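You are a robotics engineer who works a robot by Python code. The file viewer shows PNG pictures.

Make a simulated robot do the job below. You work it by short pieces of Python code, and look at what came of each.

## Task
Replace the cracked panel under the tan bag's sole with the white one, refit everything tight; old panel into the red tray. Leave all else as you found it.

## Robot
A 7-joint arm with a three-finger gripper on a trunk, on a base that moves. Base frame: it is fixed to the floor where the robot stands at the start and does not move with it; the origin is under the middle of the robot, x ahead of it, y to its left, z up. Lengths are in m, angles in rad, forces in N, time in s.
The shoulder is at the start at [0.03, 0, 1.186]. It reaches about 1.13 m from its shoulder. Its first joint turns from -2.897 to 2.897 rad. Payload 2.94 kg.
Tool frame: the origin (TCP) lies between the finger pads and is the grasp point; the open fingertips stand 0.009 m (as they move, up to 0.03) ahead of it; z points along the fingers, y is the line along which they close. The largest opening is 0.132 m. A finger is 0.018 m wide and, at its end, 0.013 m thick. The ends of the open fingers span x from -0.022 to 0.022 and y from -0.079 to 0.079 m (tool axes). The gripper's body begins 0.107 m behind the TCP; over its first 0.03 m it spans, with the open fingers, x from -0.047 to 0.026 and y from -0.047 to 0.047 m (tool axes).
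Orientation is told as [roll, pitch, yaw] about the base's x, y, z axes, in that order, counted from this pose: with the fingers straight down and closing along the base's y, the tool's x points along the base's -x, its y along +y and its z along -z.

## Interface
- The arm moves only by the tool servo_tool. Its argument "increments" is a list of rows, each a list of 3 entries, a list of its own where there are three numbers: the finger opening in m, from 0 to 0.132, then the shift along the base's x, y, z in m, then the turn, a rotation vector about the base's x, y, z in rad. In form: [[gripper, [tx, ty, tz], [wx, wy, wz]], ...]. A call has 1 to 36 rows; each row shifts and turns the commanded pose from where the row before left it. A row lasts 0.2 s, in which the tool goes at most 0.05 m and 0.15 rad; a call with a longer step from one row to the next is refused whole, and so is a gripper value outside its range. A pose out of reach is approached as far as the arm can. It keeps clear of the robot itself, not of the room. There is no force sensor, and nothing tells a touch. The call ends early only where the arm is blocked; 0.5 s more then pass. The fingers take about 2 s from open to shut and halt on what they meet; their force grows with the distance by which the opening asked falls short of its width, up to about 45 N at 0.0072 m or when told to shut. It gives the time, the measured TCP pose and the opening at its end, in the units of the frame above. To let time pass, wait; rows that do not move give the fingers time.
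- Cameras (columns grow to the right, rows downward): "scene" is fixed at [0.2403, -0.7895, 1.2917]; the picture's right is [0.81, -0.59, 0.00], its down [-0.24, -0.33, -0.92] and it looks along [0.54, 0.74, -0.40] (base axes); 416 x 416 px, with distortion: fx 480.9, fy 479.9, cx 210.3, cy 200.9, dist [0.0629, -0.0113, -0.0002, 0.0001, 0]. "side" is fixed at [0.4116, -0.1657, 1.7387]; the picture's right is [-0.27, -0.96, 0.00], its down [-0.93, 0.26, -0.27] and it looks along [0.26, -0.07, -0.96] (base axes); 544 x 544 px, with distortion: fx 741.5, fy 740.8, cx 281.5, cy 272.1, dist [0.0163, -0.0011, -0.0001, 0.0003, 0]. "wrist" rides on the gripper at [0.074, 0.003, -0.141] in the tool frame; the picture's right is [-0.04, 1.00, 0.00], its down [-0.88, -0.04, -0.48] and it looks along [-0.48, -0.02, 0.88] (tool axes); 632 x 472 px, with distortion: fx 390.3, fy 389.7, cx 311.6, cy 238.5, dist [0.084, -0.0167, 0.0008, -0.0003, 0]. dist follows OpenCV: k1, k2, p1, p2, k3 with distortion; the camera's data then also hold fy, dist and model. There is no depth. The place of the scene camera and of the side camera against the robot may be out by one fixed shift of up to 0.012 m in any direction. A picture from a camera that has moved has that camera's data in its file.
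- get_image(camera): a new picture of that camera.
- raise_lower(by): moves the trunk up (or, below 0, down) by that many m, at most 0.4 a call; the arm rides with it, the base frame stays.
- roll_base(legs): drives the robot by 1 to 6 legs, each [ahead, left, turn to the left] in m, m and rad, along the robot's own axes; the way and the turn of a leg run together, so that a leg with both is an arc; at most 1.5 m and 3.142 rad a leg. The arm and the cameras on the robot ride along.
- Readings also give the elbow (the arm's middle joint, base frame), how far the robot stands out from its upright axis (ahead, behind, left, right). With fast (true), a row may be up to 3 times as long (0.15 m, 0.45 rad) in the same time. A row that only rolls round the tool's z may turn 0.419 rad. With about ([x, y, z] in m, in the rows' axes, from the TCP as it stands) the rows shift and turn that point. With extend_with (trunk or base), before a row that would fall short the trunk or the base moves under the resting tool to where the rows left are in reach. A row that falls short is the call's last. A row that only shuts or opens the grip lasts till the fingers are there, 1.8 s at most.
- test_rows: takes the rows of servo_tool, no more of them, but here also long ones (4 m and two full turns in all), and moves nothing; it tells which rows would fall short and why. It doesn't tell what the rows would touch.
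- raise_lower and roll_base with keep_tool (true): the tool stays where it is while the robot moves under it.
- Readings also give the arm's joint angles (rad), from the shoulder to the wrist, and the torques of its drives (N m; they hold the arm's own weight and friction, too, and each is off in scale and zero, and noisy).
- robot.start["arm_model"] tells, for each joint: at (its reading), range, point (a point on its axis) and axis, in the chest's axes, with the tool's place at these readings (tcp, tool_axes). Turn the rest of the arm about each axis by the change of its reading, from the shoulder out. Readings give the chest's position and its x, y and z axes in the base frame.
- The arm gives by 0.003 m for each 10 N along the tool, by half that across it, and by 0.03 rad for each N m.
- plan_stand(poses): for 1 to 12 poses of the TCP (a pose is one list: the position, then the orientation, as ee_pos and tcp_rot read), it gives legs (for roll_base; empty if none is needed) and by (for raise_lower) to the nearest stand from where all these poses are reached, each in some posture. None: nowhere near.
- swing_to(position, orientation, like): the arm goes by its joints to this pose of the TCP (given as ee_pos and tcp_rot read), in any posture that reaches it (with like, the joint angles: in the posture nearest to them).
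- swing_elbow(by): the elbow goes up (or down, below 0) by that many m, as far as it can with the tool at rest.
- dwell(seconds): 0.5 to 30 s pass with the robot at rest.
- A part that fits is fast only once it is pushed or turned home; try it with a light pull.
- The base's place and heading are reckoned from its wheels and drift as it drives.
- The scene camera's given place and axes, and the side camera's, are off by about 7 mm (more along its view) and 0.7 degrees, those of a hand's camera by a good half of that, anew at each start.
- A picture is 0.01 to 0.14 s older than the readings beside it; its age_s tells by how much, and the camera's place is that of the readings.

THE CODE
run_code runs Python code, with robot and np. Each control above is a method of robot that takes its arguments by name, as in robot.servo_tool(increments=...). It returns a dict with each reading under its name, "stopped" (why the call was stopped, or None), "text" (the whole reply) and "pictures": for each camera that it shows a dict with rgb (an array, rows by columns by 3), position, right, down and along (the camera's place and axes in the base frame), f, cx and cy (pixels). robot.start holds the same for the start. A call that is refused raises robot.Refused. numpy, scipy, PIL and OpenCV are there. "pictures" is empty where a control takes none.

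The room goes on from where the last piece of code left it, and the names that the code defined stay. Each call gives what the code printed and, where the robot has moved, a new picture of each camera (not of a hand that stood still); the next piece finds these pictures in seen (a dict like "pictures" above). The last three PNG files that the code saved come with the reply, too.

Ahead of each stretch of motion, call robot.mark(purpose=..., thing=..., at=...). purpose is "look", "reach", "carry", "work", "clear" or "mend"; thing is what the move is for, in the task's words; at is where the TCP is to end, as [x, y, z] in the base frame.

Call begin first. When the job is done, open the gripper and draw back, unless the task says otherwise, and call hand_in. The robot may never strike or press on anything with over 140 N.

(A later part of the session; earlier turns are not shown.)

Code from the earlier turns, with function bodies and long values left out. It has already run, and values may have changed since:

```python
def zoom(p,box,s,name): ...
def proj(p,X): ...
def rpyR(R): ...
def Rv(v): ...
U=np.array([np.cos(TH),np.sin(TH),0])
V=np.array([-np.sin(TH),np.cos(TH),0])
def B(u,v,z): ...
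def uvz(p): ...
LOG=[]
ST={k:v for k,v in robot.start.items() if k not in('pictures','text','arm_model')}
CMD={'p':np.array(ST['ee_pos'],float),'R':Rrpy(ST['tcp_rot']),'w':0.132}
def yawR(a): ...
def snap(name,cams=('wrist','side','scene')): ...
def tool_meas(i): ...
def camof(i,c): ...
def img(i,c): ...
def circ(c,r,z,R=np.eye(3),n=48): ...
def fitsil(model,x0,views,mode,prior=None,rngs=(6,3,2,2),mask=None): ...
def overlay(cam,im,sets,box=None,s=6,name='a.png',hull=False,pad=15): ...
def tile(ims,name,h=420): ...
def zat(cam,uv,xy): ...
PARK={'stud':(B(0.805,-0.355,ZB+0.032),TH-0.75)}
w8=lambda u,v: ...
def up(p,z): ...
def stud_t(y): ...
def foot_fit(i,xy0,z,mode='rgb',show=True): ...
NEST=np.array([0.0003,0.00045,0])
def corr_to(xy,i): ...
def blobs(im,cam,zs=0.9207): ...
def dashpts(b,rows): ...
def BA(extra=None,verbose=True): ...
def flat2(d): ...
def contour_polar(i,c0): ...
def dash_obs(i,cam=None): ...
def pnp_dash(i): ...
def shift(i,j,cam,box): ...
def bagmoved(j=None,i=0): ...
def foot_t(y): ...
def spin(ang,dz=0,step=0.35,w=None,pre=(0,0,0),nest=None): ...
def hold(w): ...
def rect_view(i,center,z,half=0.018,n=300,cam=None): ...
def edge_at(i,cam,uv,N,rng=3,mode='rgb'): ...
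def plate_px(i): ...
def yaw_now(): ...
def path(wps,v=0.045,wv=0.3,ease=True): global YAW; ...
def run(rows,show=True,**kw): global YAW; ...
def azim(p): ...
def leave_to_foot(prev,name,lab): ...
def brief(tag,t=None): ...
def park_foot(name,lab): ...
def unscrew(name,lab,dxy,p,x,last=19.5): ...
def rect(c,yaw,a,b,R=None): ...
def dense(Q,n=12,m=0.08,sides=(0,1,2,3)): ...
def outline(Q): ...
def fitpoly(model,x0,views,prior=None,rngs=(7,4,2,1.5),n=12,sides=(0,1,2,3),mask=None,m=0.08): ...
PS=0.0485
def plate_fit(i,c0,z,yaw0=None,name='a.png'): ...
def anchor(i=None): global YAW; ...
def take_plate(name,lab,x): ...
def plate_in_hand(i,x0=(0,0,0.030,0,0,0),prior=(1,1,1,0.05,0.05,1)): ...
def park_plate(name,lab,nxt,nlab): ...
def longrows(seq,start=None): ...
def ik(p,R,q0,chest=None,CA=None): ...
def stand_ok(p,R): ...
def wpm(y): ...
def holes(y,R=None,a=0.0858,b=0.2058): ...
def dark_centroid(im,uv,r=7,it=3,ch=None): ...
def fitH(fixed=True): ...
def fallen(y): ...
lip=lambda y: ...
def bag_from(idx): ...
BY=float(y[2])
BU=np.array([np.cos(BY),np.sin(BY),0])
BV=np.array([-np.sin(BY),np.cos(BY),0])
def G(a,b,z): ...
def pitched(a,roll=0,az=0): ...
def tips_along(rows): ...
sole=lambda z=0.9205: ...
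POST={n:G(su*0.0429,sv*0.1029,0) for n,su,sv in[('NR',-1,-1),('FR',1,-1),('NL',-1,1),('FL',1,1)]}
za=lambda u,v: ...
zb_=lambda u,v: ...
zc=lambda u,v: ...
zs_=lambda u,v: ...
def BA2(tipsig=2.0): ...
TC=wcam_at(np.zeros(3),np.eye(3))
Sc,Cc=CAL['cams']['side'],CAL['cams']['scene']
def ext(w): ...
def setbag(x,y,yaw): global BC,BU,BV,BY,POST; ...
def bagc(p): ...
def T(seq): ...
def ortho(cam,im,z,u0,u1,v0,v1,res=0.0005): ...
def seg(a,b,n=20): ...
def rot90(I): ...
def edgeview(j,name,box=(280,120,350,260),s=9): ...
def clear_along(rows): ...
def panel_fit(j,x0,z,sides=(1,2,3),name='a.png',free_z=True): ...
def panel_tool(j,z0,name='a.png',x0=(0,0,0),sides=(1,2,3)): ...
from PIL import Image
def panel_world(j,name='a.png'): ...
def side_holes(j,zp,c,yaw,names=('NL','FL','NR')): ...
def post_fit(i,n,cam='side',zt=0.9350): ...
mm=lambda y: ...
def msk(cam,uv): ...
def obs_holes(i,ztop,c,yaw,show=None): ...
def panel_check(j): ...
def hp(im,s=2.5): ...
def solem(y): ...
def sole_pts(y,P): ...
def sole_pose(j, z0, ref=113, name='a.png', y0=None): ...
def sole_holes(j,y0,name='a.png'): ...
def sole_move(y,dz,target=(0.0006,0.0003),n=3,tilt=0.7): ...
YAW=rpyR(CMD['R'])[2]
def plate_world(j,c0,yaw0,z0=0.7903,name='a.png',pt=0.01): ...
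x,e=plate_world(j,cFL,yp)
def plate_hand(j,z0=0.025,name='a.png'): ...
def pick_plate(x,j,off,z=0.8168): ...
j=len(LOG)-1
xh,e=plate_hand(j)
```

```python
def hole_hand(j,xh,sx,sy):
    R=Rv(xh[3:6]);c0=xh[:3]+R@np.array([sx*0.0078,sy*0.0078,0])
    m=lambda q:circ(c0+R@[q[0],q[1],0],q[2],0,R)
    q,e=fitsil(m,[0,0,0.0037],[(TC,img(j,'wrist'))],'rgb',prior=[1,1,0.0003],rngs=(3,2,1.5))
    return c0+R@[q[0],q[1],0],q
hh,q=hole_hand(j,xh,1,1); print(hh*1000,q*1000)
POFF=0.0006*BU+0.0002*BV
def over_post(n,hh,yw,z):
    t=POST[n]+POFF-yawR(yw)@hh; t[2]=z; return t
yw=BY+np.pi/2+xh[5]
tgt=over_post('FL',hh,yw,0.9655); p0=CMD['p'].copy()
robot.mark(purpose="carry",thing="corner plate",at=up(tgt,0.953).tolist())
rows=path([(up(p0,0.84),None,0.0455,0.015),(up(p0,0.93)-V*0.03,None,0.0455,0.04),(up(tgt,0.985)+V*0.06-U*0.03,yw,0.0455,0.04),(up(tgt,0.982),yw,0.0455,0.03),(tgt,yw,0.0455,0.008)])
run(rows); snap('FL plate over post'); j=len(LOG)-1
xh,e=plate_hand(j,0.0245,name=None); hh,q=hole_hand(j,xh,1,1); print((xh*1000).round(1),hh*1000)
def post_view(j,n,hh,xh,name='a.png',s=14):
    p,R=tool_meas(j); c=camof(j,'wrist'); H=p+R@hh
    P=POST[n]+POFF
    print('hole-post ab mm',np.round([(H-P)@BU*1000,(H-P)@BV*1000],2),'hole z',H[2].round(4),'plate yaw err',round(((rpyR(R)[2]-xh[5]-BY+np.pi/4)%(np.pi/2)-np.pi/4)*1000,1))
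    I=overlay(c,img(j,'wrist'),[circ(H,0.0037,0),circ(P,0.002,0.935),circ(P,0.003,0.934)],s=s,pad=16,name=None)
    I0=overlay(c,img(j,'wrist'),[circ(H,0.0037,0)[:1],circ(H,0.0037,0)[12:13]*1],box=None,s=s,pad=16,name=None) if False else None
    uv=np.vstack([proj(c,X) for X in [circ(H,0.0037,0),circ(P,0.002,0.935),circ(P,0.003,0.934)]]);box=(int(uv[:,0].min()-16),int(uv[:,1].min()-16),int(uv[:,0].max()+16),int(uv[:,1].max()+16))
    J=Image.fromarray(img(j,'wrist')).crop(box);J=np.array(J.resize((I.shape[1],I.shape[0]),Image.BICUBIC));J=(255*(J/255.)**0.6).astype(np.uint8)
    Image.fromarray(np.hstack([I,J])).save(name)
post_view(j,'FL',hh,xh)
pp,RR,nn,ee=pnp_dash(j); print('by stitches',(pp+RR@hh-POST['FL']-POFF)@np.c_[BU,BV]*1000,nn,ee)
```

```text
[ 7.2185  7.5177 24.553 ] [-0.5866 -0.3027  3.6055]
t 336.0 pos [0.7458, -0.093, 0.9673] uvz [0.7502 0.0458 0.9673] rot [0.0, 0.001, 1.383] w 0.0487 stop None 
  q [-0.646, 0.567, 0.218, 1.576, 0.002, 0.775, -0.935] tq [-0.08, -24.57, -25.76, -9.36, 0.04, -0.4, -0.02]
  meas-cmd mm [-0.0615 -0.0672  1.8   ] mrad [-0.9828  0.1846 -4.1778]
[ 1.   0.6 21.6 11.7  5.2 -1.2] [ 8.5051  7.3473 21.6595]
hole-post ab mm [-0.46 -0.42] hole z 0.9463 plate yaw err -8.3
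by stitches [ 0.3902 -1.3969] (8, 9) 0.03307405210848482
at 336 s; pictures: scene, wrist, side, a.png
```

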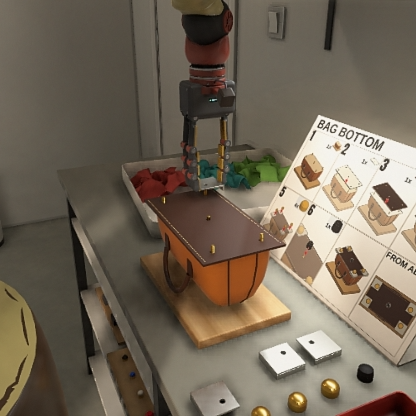

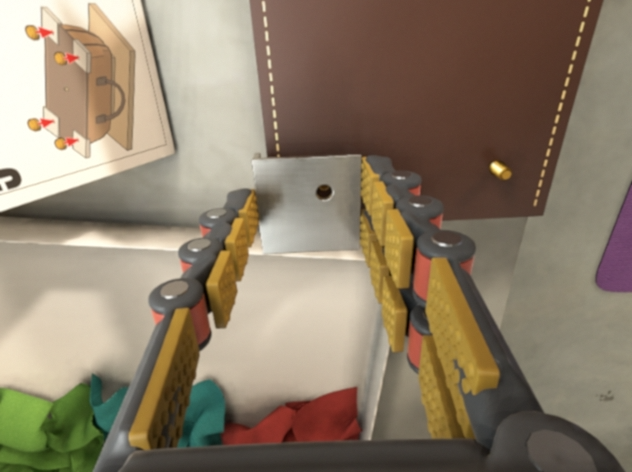

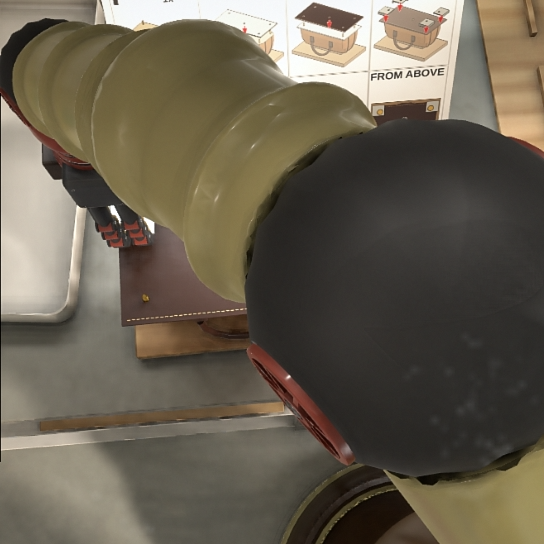

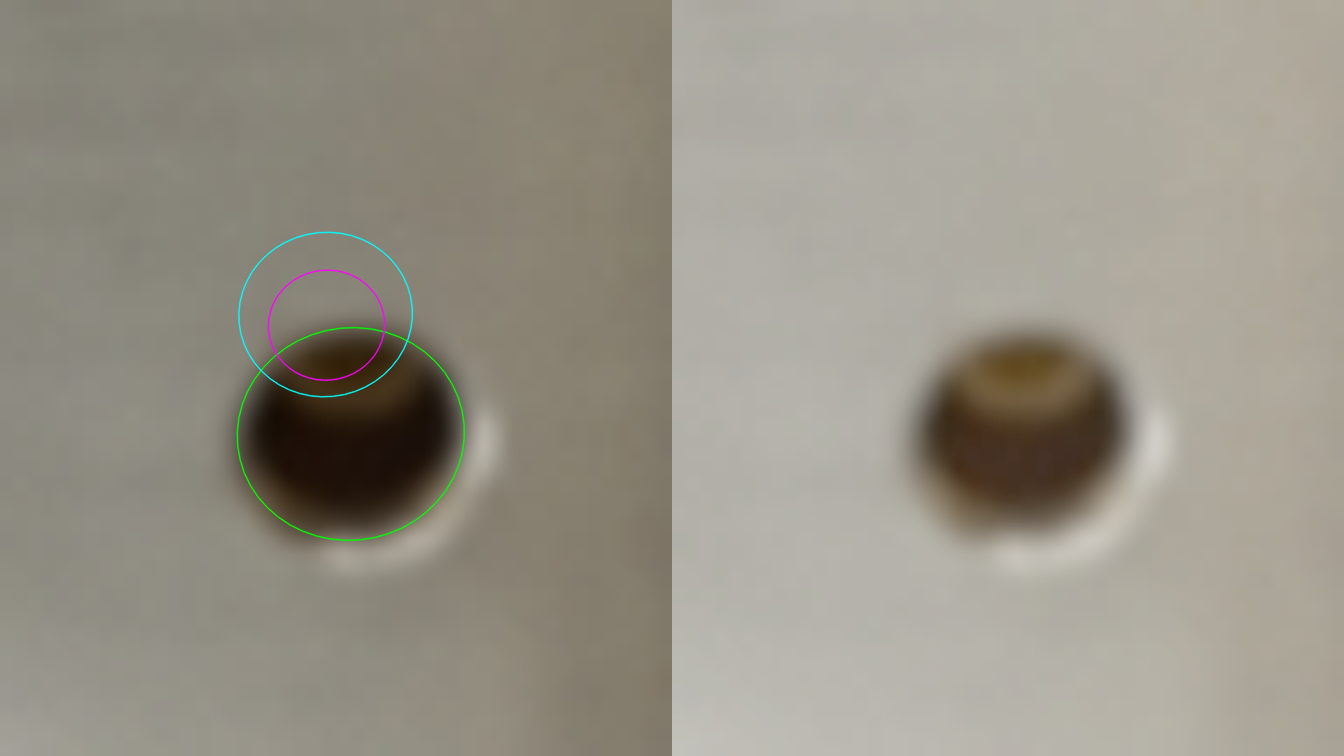

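```python
t0=ST['joint torques']
robot.mark(purpose="work",thing="corner plate",at=up(CMD['p'],0.953).tolist())
run([[0.0455,[0,0,-0.003],[0,0,0]],[0.0455,[0,0,-0.0025],[0,0,0]],[0.0455,[0,0,-0.002],[0,0,0]],[0.0455,[0,0,-0.002],[0,0,0]]],show=False); brief('down',t0); snap('FL plate threaded'); j=len(LOG)-1
tile([img(j-1,'wrist')[130:280,230:390],img(j,'wrist')[130:280,230:390]],'a.png',750)
zoom(img(j,'scene'),(175,165,240,215),14,'b.png')
```

```text
down z 0.9574 w 0.0487 q7 -0.935 tq7 0.01 err [ 1.3 -0.7  1.4] yawerr -6.2 F [-0.4 -0.9  1.3] None
at 337 s; pictures: scene, wrist, side, a.png, b.png
```

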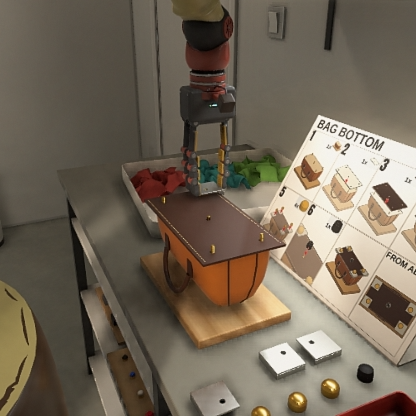

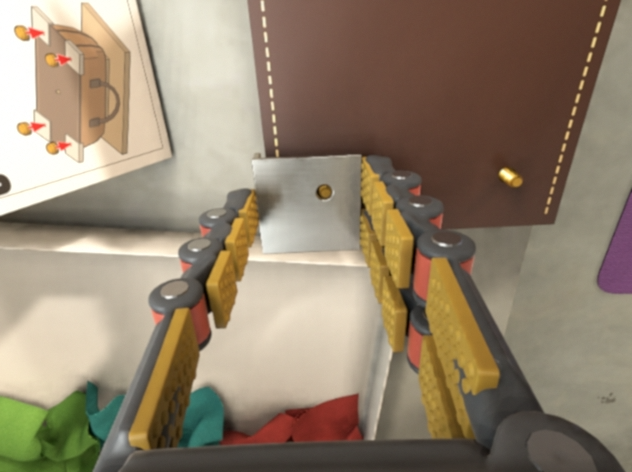

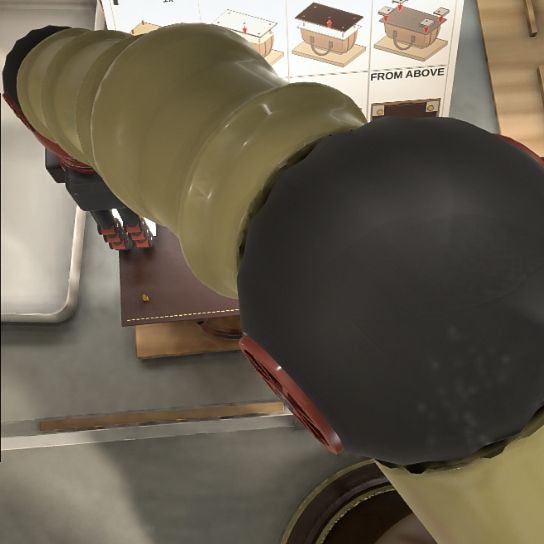

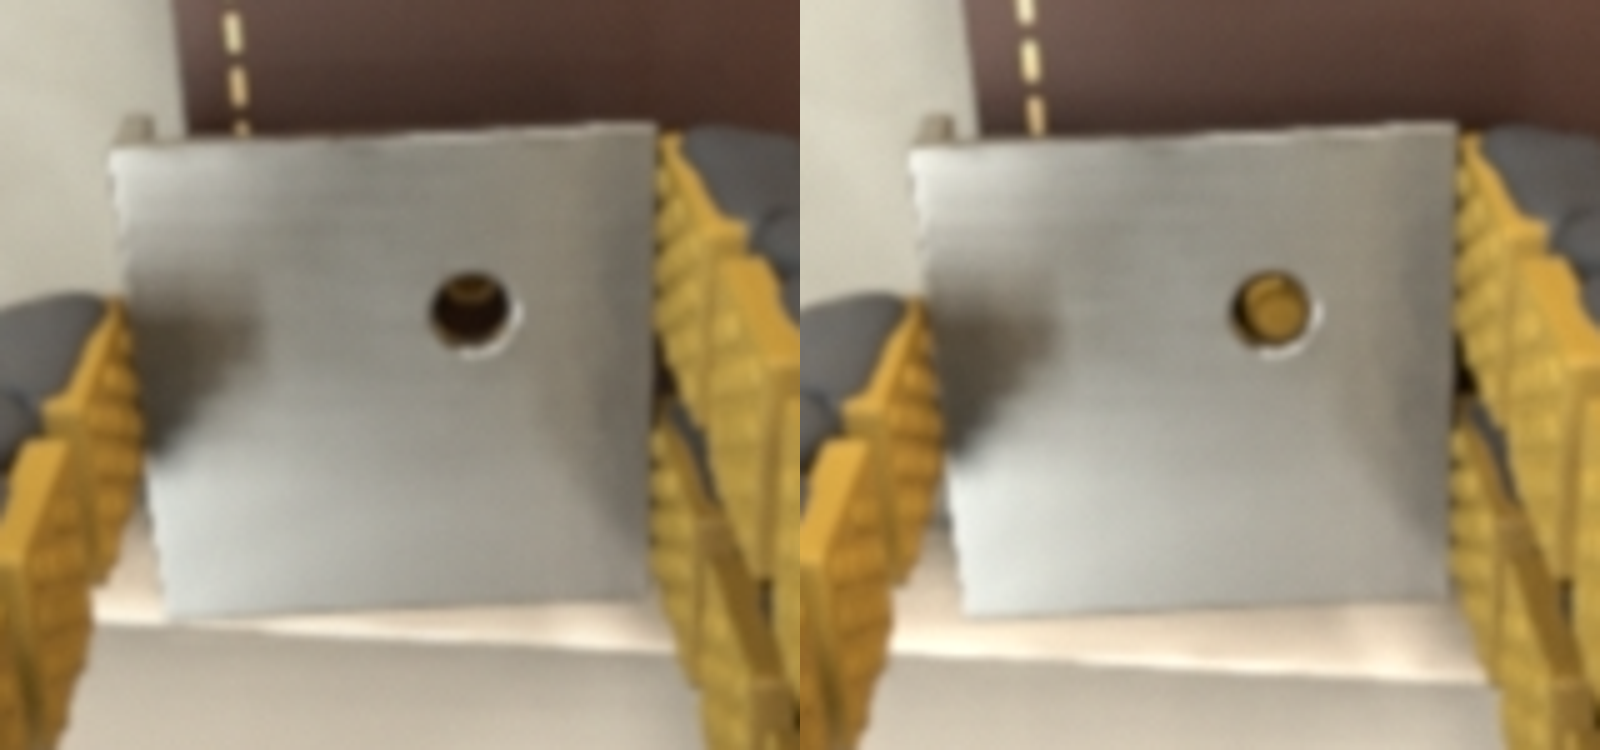

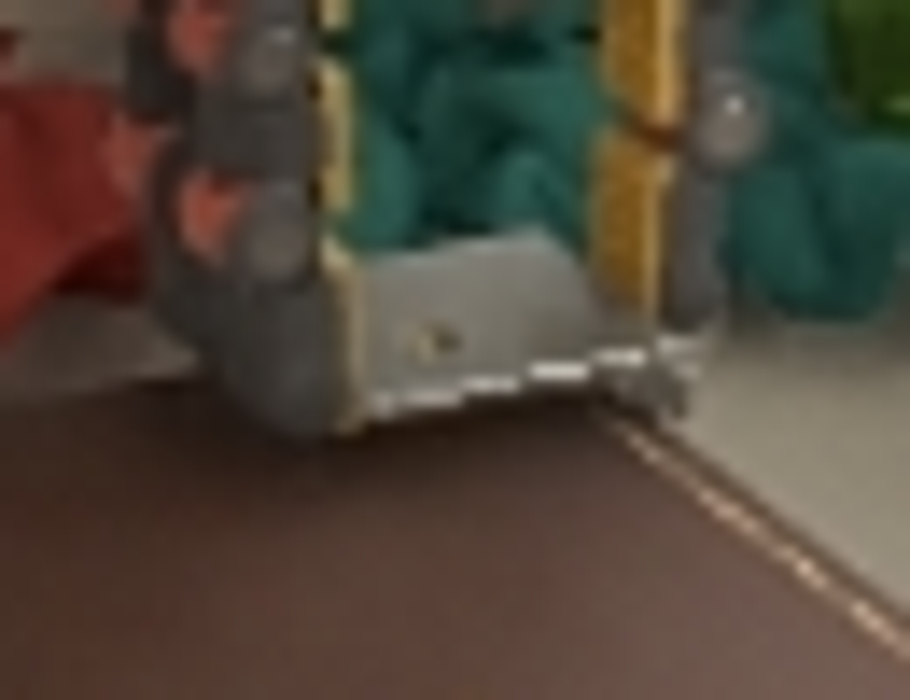

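```python
def set_plate(dz,n):
    t0=ST['joint torques']
    run([[0.0455,[0,0,-dz/2],[0,0,0]]]*2,show=False); brief('set',t0)
    robot.mark(purpose="clear",thing="corner plate",at=up(CMD['p'],0.98).tolist())
    run([[0.057,[0,0,0],[0,0,0]]],show=False); snap(n+' plate set'); j=len(LOG)-1
    x,e=plate_world(j,tool_meas(j)[0],BY,z0=0.927,name='c.png'); print(n,'ab',(bagc(x[:3])[:2]*1000).round(1),'z',x[2].round(4),'yaw,tilt',((x[3:]-[BY,0,0])*1000).round(1),e)
    return x
def side_plate(i,c0,yaw0,z=0.7922):
    m=lambda y:rect([y[0],y[1],z],y[2],PS,PS)
    return fitpoly(m,[c0[0],c0[1],yaw0],[(Sc,img(i,'side'))],rngs=(4,2,1.5))[0]
PB_={n:side_plate(148,PARK['p'+n][0],BY) for n in ('FR','NR','NL')}; print(PB_)
set_plate(0.0046,'FL')
```

```text
{'FR': array([ 0.716 , -0.4203, -0.1852]), 'NR': array([ 0.6505, -0.4091, -0.1776]), 'NL': array([ 0.5248, -0.4132, -0.1759])}
set z 0.9529 w 0.0487 q7 -0.937 tq7 -0.13 err [1.9 0.9 1.5] yawerr -5.2 F [ 0.1  1.  -0.2] None
FL ab [ 51.6 111.4] z 0.9261 yaw,tilt [-8.8  0.9  0.7] 0.10721695116325236
at 339 s; pictures: scene, wrist, side, c.png
```

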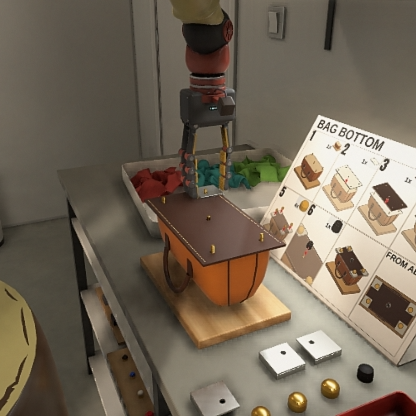

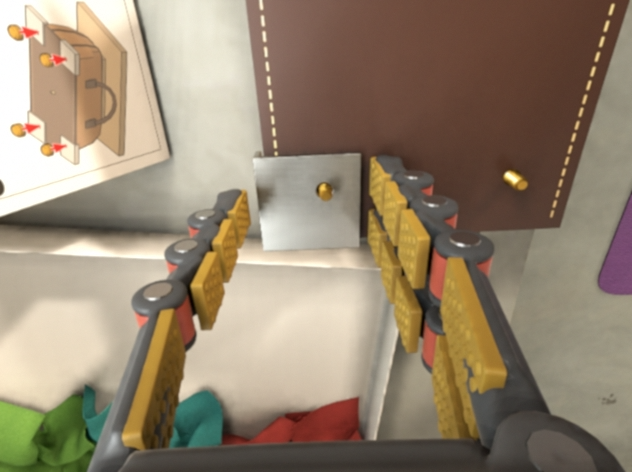

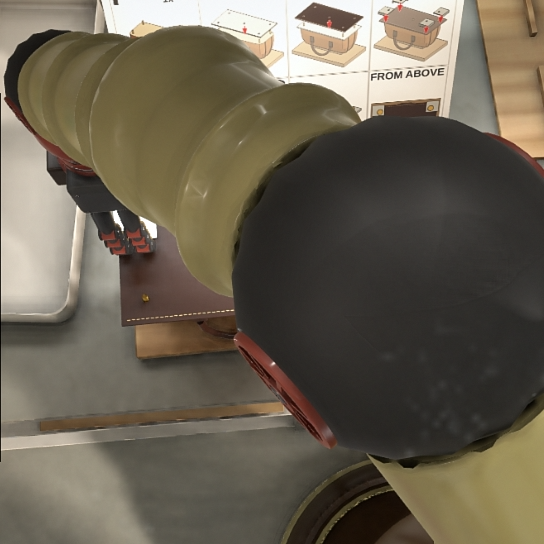

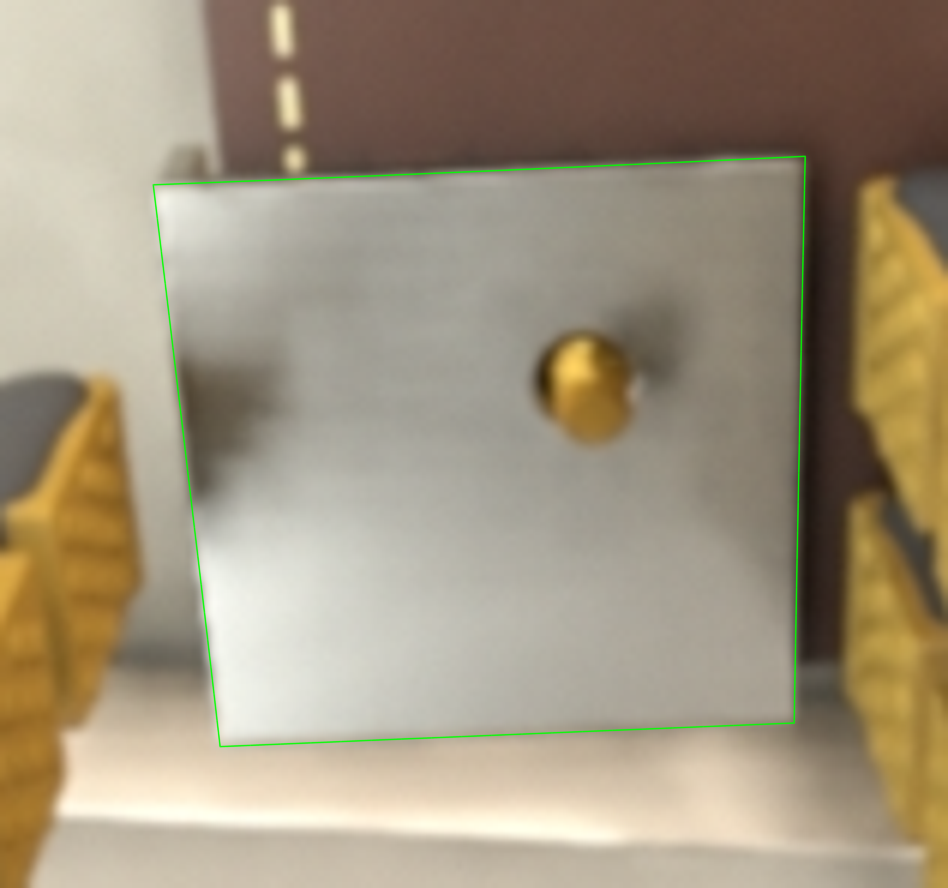

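```python
def goto_plate(n,off,z=0.838):
    c=np.r_[PB_[n][:2],z]; yw=PB_[n][2]+off; p0=CMD['p'].copy()
    c=c-yawR(yw)@NEST
    robot.mark(purpose="reach",thing="corner plate",at=up(c,0.8165).tolist())
    u,v,_=uvz(c)
    rows=path([(up(p0,0.978),None,0.060,0.015),(B(0.3*uvz(p0)[0]+0.7*u,min(v+0.01,-0.27),0.98),yw,0.060),(up(c,0.90),yw,0.060),(c,yw,0.060,0.03)])
    run(rows); snap('over '+n+' plate 2'); j=len(LOG)-1
    x,e=plate_world(j,c,PB_[n][2],z0=0.792); print(x,e); return x,j
x,j=goto_plate('FR',0)
```

```text
t 342.7 pos [0.7165, -0.4216, 0.8404] uvz [ 0.7818 -0.2826  0.8404] rot [0.002, 0.002, -0.189] w 0.0603 stop None 
  q [-0.096, 0.557, 0.422, 1.723, 0.005, 0.436, 0.082] tq [0.02, -22.55, -23.09, -5.44, 0.22, -0.32, -0.07]
  meas-cmd mm [ 0.3302 -0.7842  2.4   ] mrad [ 2.3371  1.5931 -3.8   ]
[ 0.7153 -0.4196  0.7943 -0.1745  0.0007  0.0007] 0.1540981862318631
at 343 s; pictures: scene, wrist, side, a.png
```

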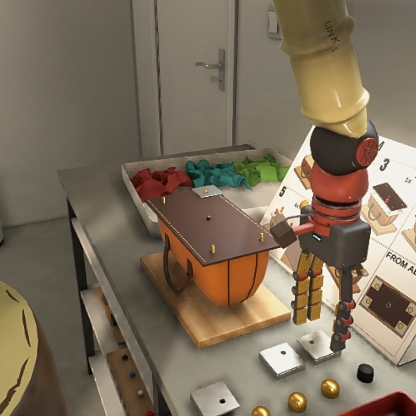

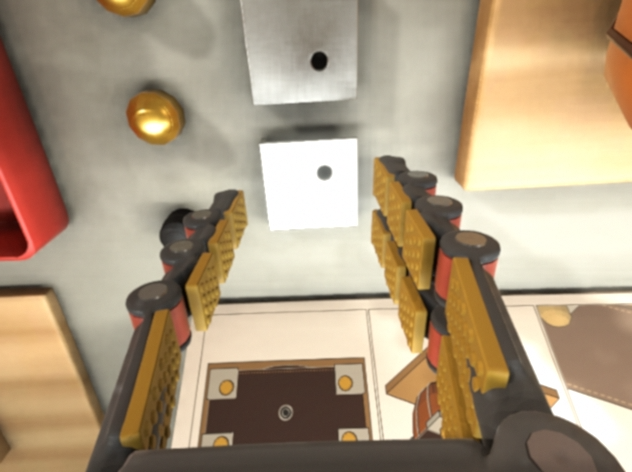

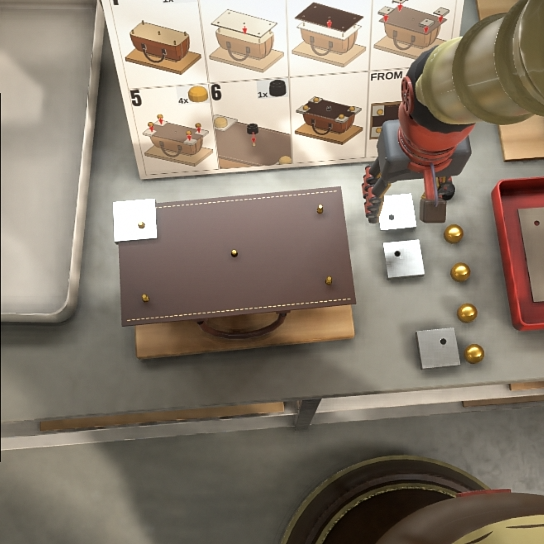

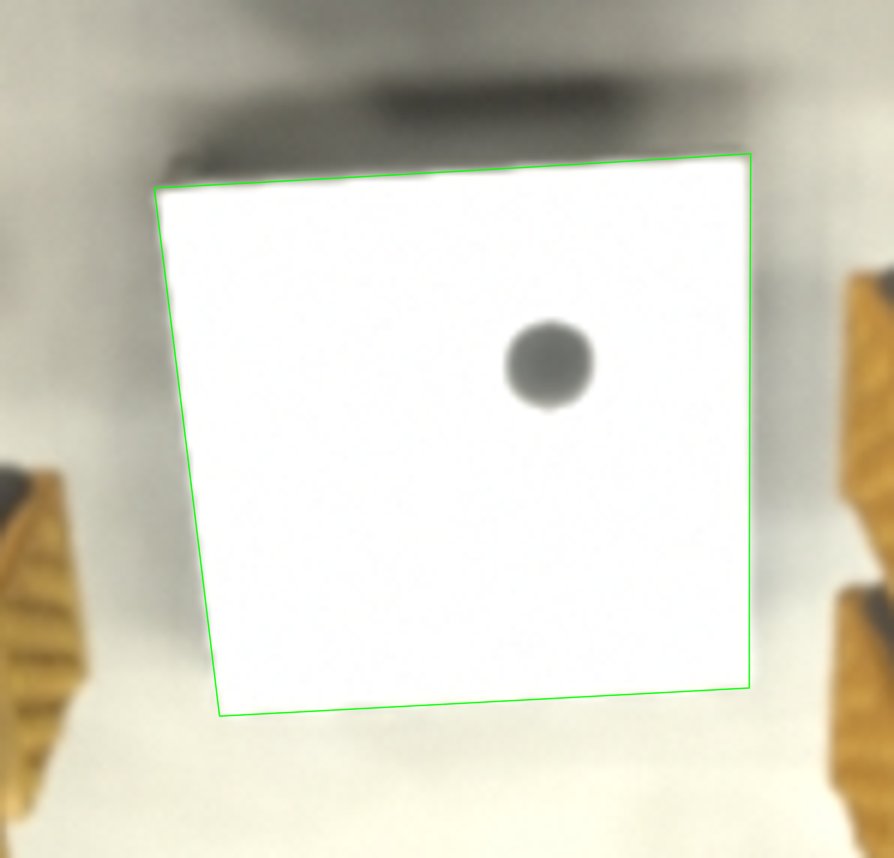

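```python
def fixz(x,j,z=0.7922):
    o=camof(j,'wrist')['position']; x=x.copy(); x[:3]=o+(x[:3]-o)*(z-o[2])/(x[2]-o[2]); return x
x=fixz(x,j); print(x)
pick_plate(x,j,0,z=0.8152); snap('FR plate gripped 2'); j=len(LOG)-1
xh,e=plate_hand(j); print((xh*1000).round(1),e, tool_meas(j)[0])
```

```text
[ 0.7161 -0.4197  0.7922 -0.1745  0.0007  0.0007]
corr [-0.4659  0.9366  0.    ] 0.014415347058991834
grip z 0.8175 w 0.0488 q7 0.077 tq7 0.14 err [0.9 0.5 2.3] yawerr -3.2 F  None
[ 0.1  0.1 25.3 -3.1 -0.3  0.3] 0.10550041658475529 [ 0.7164 -0.4197  0.8169]
at 346 s; pictures: scene, wrist, side, a.png
```

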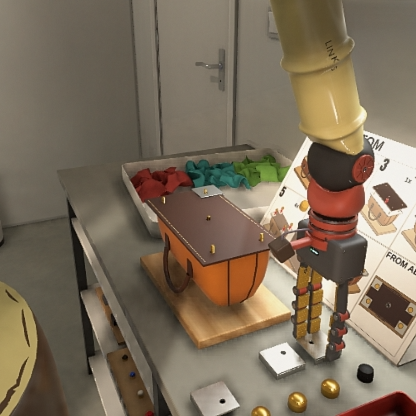

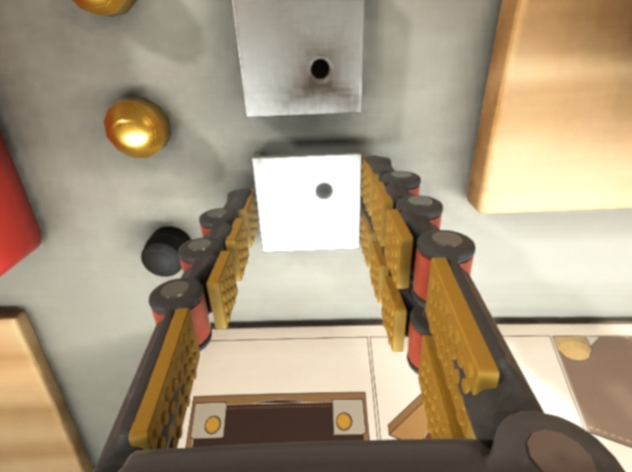

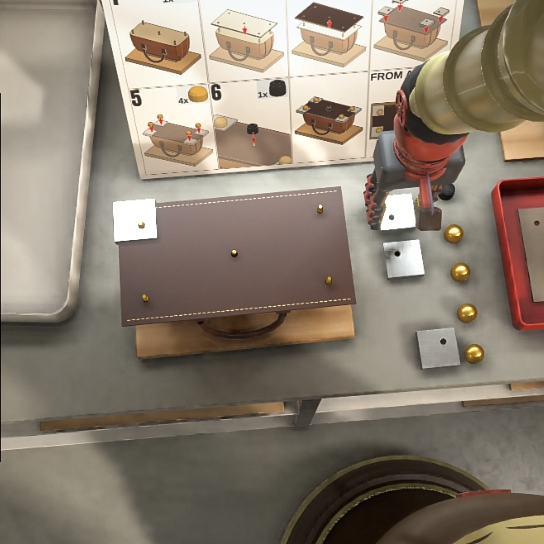

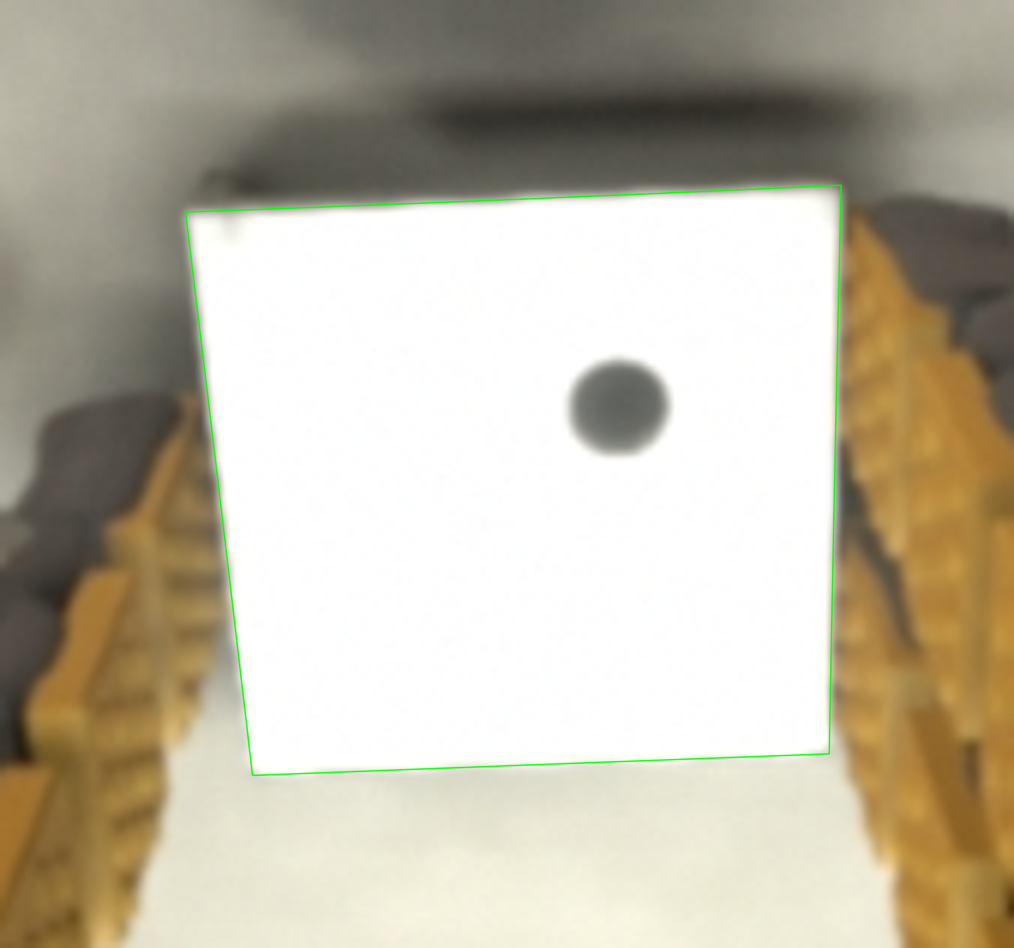

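```python
def carry_plate(n,xh,hh,off):
    yw=BY+off+xh[5]+0.003
    tgt=over_post(n,hh,yw,0.9392+xh[2]); p0=CMD['p'].copy()
    robot.mark(purpose="carry",thing="corner plate",at=up(tgt,0.953).tolist())
    u0,v0,_=uvz(p0);u1,v1,_=uvz(tgt)
    rows=path([(up(p0,0.835),None,0.0455,0.015),(B(0.5*(u0+u1),min(v0+0.01,-0.27),0.955),None,0.0455,0.04),(B(u1,-0.235,0.982),yw,0.0455,0.035),(up(tgt,0.980),yw,0.0455,0.035),(tgt,yw,0.0455,0.008)])
    run(rows); snap(n+' plate over post'); j=len(LOG)-1
    x2,e=plate_hand(j,xh[2],name=None); print('in hand now',(x2*1000).round(1))
    post_view(j,n,hh,xh)
    return j
hh=xh[:3]+Rv(xh[3:6])@np.array([0.00765,0.00765,0]); print(hole_hand(j,xh,1,1))
j=carry_plate('FR',xh,hh,0)
```

```text
(array([0.0076, 0.0075, 0.0253]), array([-0.0003, -0.0004,  0.0038]))
t 348.1 pos [0.7075, -0.3089, 0.9664] uvz [ 0.7522 -0.1735  0.9664] rot [-0.005, 0.009, -0.174] w 0.0488 stop None 
  q [-0.305, 0.358, 0.33, 1.812, 0.0, 0.646, 0.279] tq [0.21, -20.21, -24.32, -8.69, 0.22, -0.34, 0.03]
  meas-cmd mm [0.7628 1.2069 1.88  ] mrad [-3.3565  9.7331  2.0393]
in hand now [  0.5  -0.2  23.6 -51.5 -13.4  -7.2]
hole-post ab mm [0.5  1.78] hole z 0.9413 plate yaw err 4.9
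at 348 s; pictures: scene, wrist, side, a.png
```

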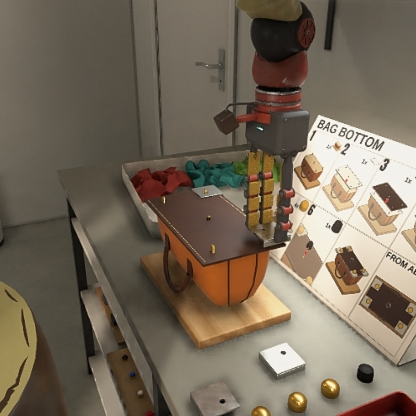

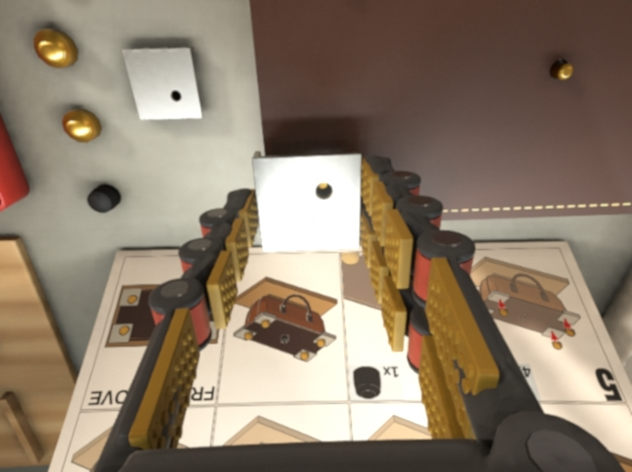

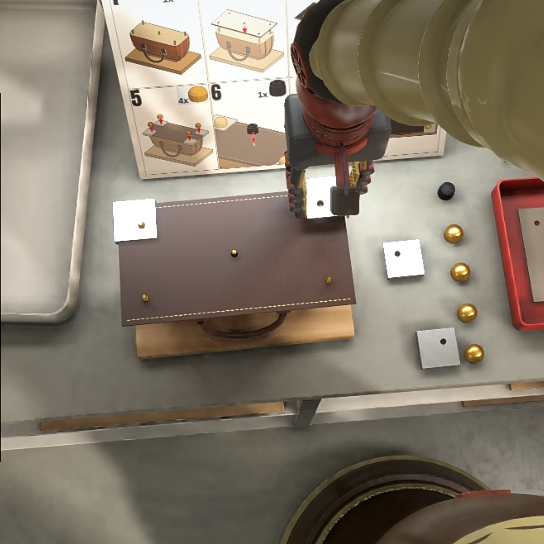

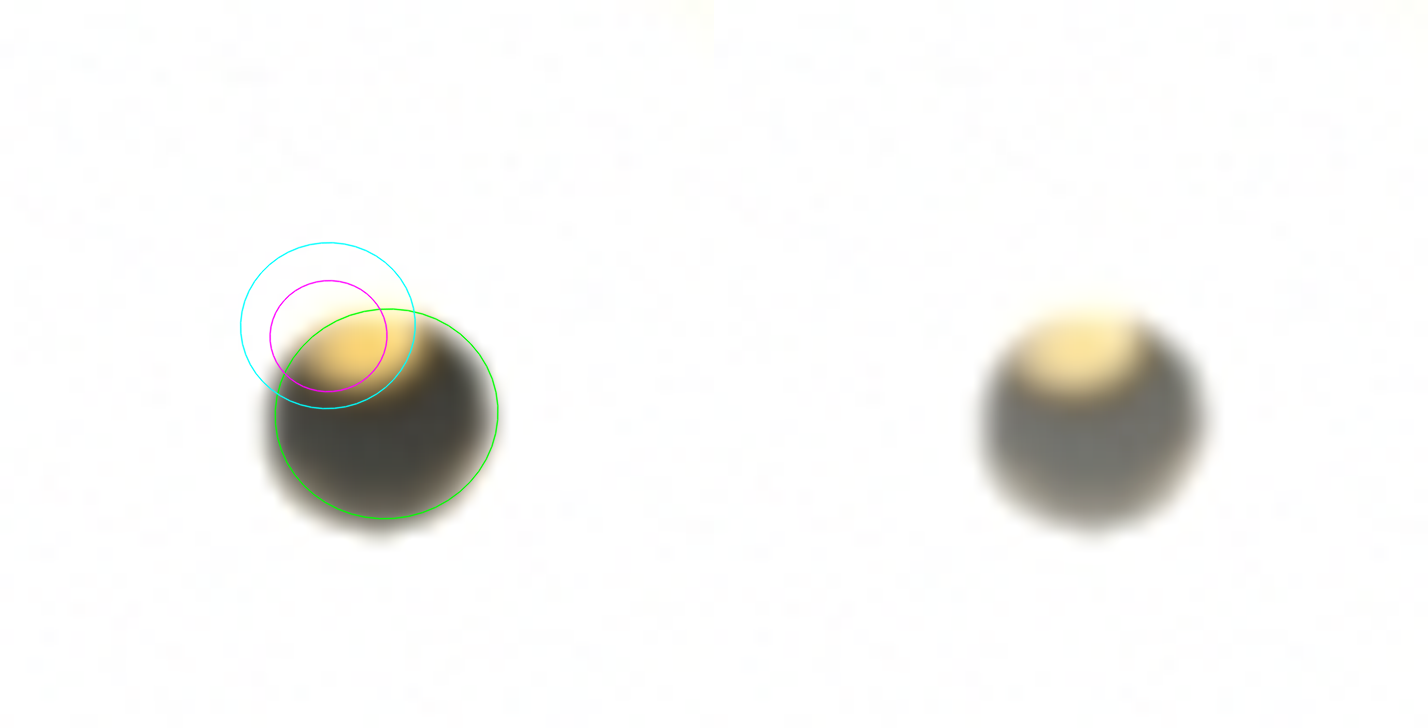

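```python
def thread_plate(n,d,dz):
    t0=ST['joint torques']
    robot.mark(purpose="work",thing="corner plate",at=up(CMD['p'],0.953).tolist())
    run([[0.0455,(d+[0,0,-0.0015]).tolist(),[0,0,0]]]+[[0.0455,[0,0,-(dz-0.0015)/3],[0,0,0]]]*3,show=False); brief('down',t0); snap(n+' plate threaded'); j=len(LOG)-1
    tile([img(j-1,'wrist')[130:280,230:390],img(j,'wrist')[130:280,230:390]],'a.png',750); return j
j=thread_plate('FR',-0.0003*BU-0.0003*BV,0.0085)
```

```text
down z 0.957 w 0.0488 q7 0.279 tq7 -0.06 err [ 0.4 -0.5  1. ] yawerr 2.0 F [-0.4 -0.8  0.5] None
at 349 s; pictures: scene, wrist, side, a.png
```

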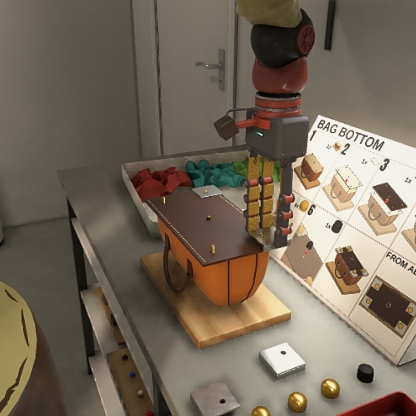

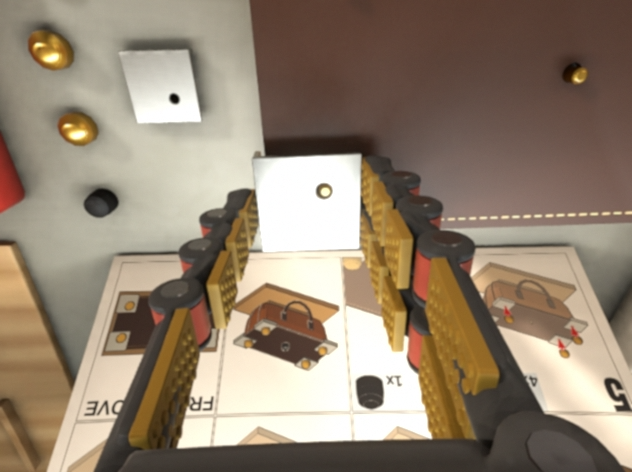

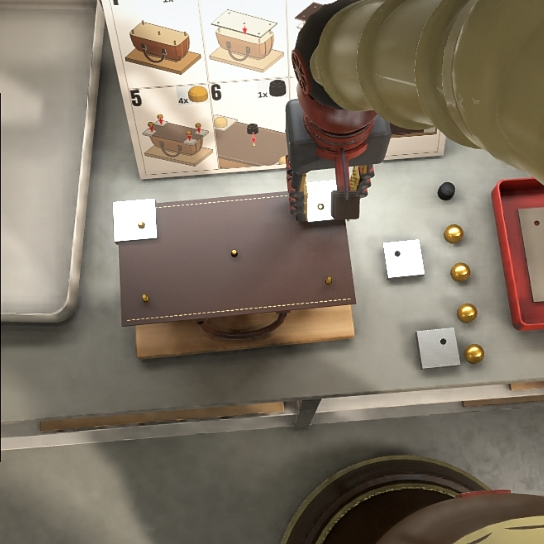

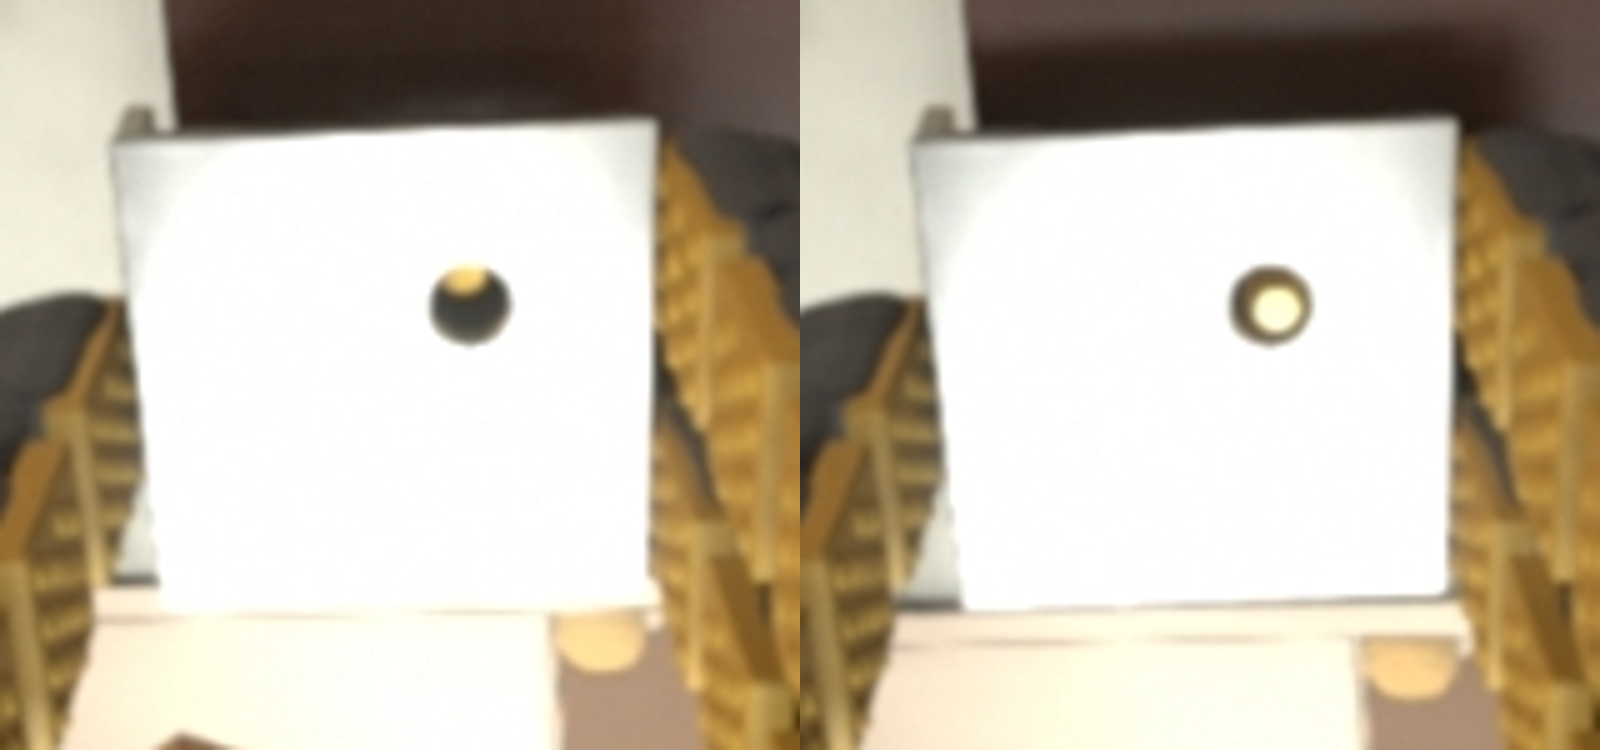

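```python
xs=set_plate(0.0044,'FR')
if abs(xs[2]-0.926)<0.003:
    x,j=goto_plate('NR',0)
```

```text
set z 0.9524 w 0.0488 q7 0.279 tq7 -0.17 err [1.2 0.3 0.8] yawerr 2.0 F [-0.1  1.6 -0.8] None
FR ab [  51.6 -109.3] z 0.9252 yaw,tilt [  1.7  -1.2 -14.3] 0.09968088038749556
t 353.2 pos [0.6505, -0.409, 0.8419] uvz [ 0.7146 -0.2824  0.8419] rot [0.0, 0.004, -0.178] w 0.06 stop None 
  q [-0.108, 0.438, 0.499, 1.871, 0.003, 0.333, 0.086] tq [0.16, -20.75, -22.38, -5.01, 0.24, -0.42, -0.03]
  meas-cmd mm [-0.2026  0.5585  3.9   ] mrad [ 0.7075  3.9369 -0.3978]
[ 0.6505 -0.4088  0.7931 -0.1709 -0.0009 -0.0213] 0.11711956435713944
at 353 s; pictures: scene, wrist, side, c.png, a.png
```

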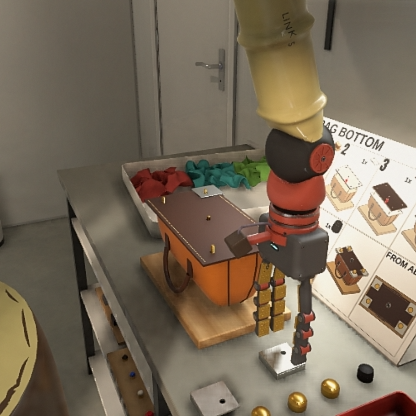

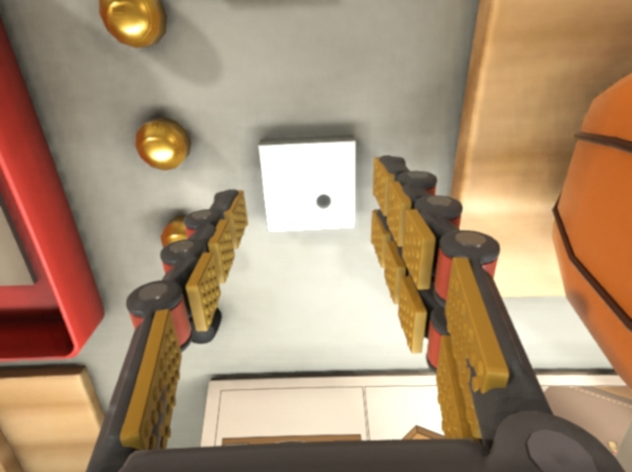

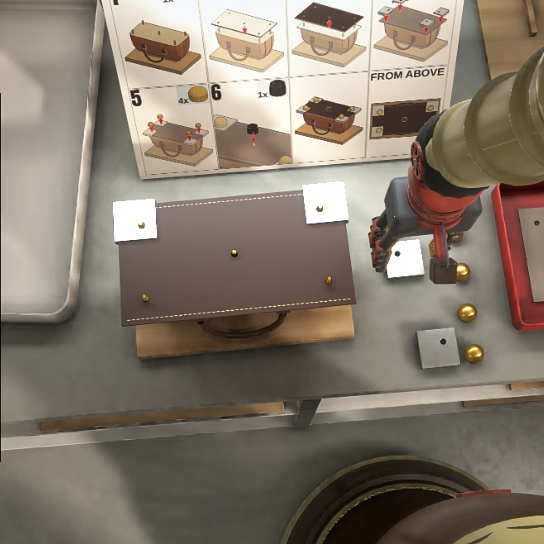

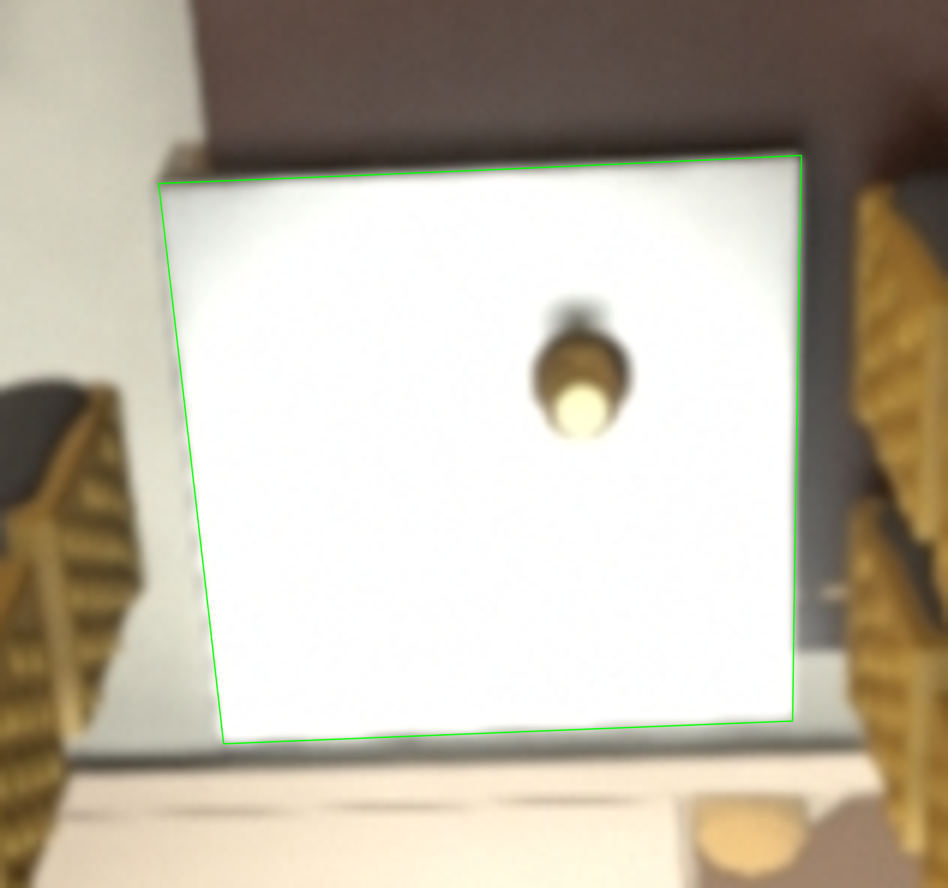

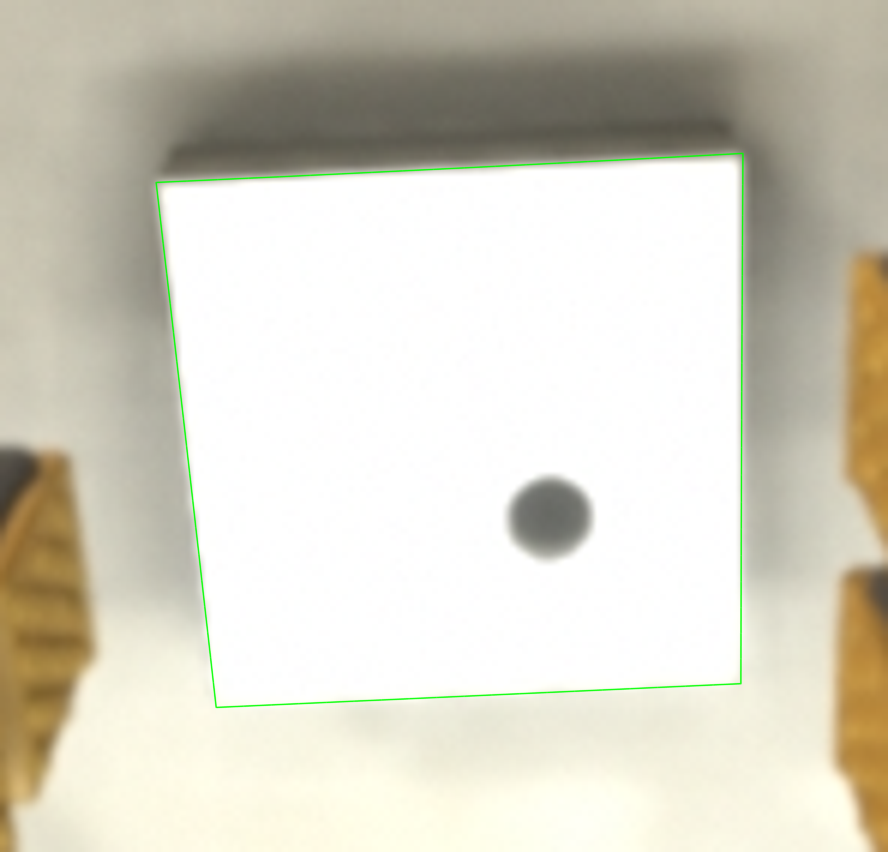

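```python
x=fixz(x,j)
pick_plate(x,j,0,z=0.8146); snap('NR plate gripped 2'); j=len(LOG)-1
xh,e=plate_hand(j,name='b.png'); print((xh*1000).round(1),e, tool_meas(j)[0])
hh=xh[:3]+Rv(xh[3:6])@np.array([-0.00765,0.00755,0]); print(hh,hole_hand(j,xh,-1,1))
if xh[2]<0.0263 and 0.047<ST['gripper_width']<0.05:
    j=carry_plate('NR',xh,hh,0)
```

```text
corr [ 0.6789 -0.3066  0.    ] 0.007683513378753837
grip z 0.8174 w 0.0488 q7 0.087 tq7 0.01 err [0.5 0.2 2.8] yawerr -4.1 F  None
[  0.6   0.2  25.1  -0.1 -15.2   0.3] 0.10412782390221764 [ 0.6517 -0.4096  0.8175]
[-0.007   0.0077  0.025 ] (array([-0.0066,  0.0075,  0.025 ]), array([ 0.0006, -0.0005,  0.0038]))
t 358.6 pos [0.6095, -0.2915, 0.967] uvz [ 0.6527 -0.1744  0.967 ] rot [-0.002, 0.005, -0.181] w 0.0488 stop None 
  q [-0.368, 0.18, 0.386, 2.054, 0.003, 0.524, 0.351] tq [-1.06, -16.29, -21.78, -7.05, -0.03, -0.38, 0.02]
  meas-cmd mm [1.7227 0.7195 2.6648] mrad [-1.0804  5.2757 -4.9706]
in hand now [ 0.7  0.  24.8 -8.6 -6.1 -6.1]
hole-post ab mm [1.32 1.15] hole z 0.9417 plate yaw err -2.5
at 359 s; pictures: scene, wrist, side, b.png, a.png
```

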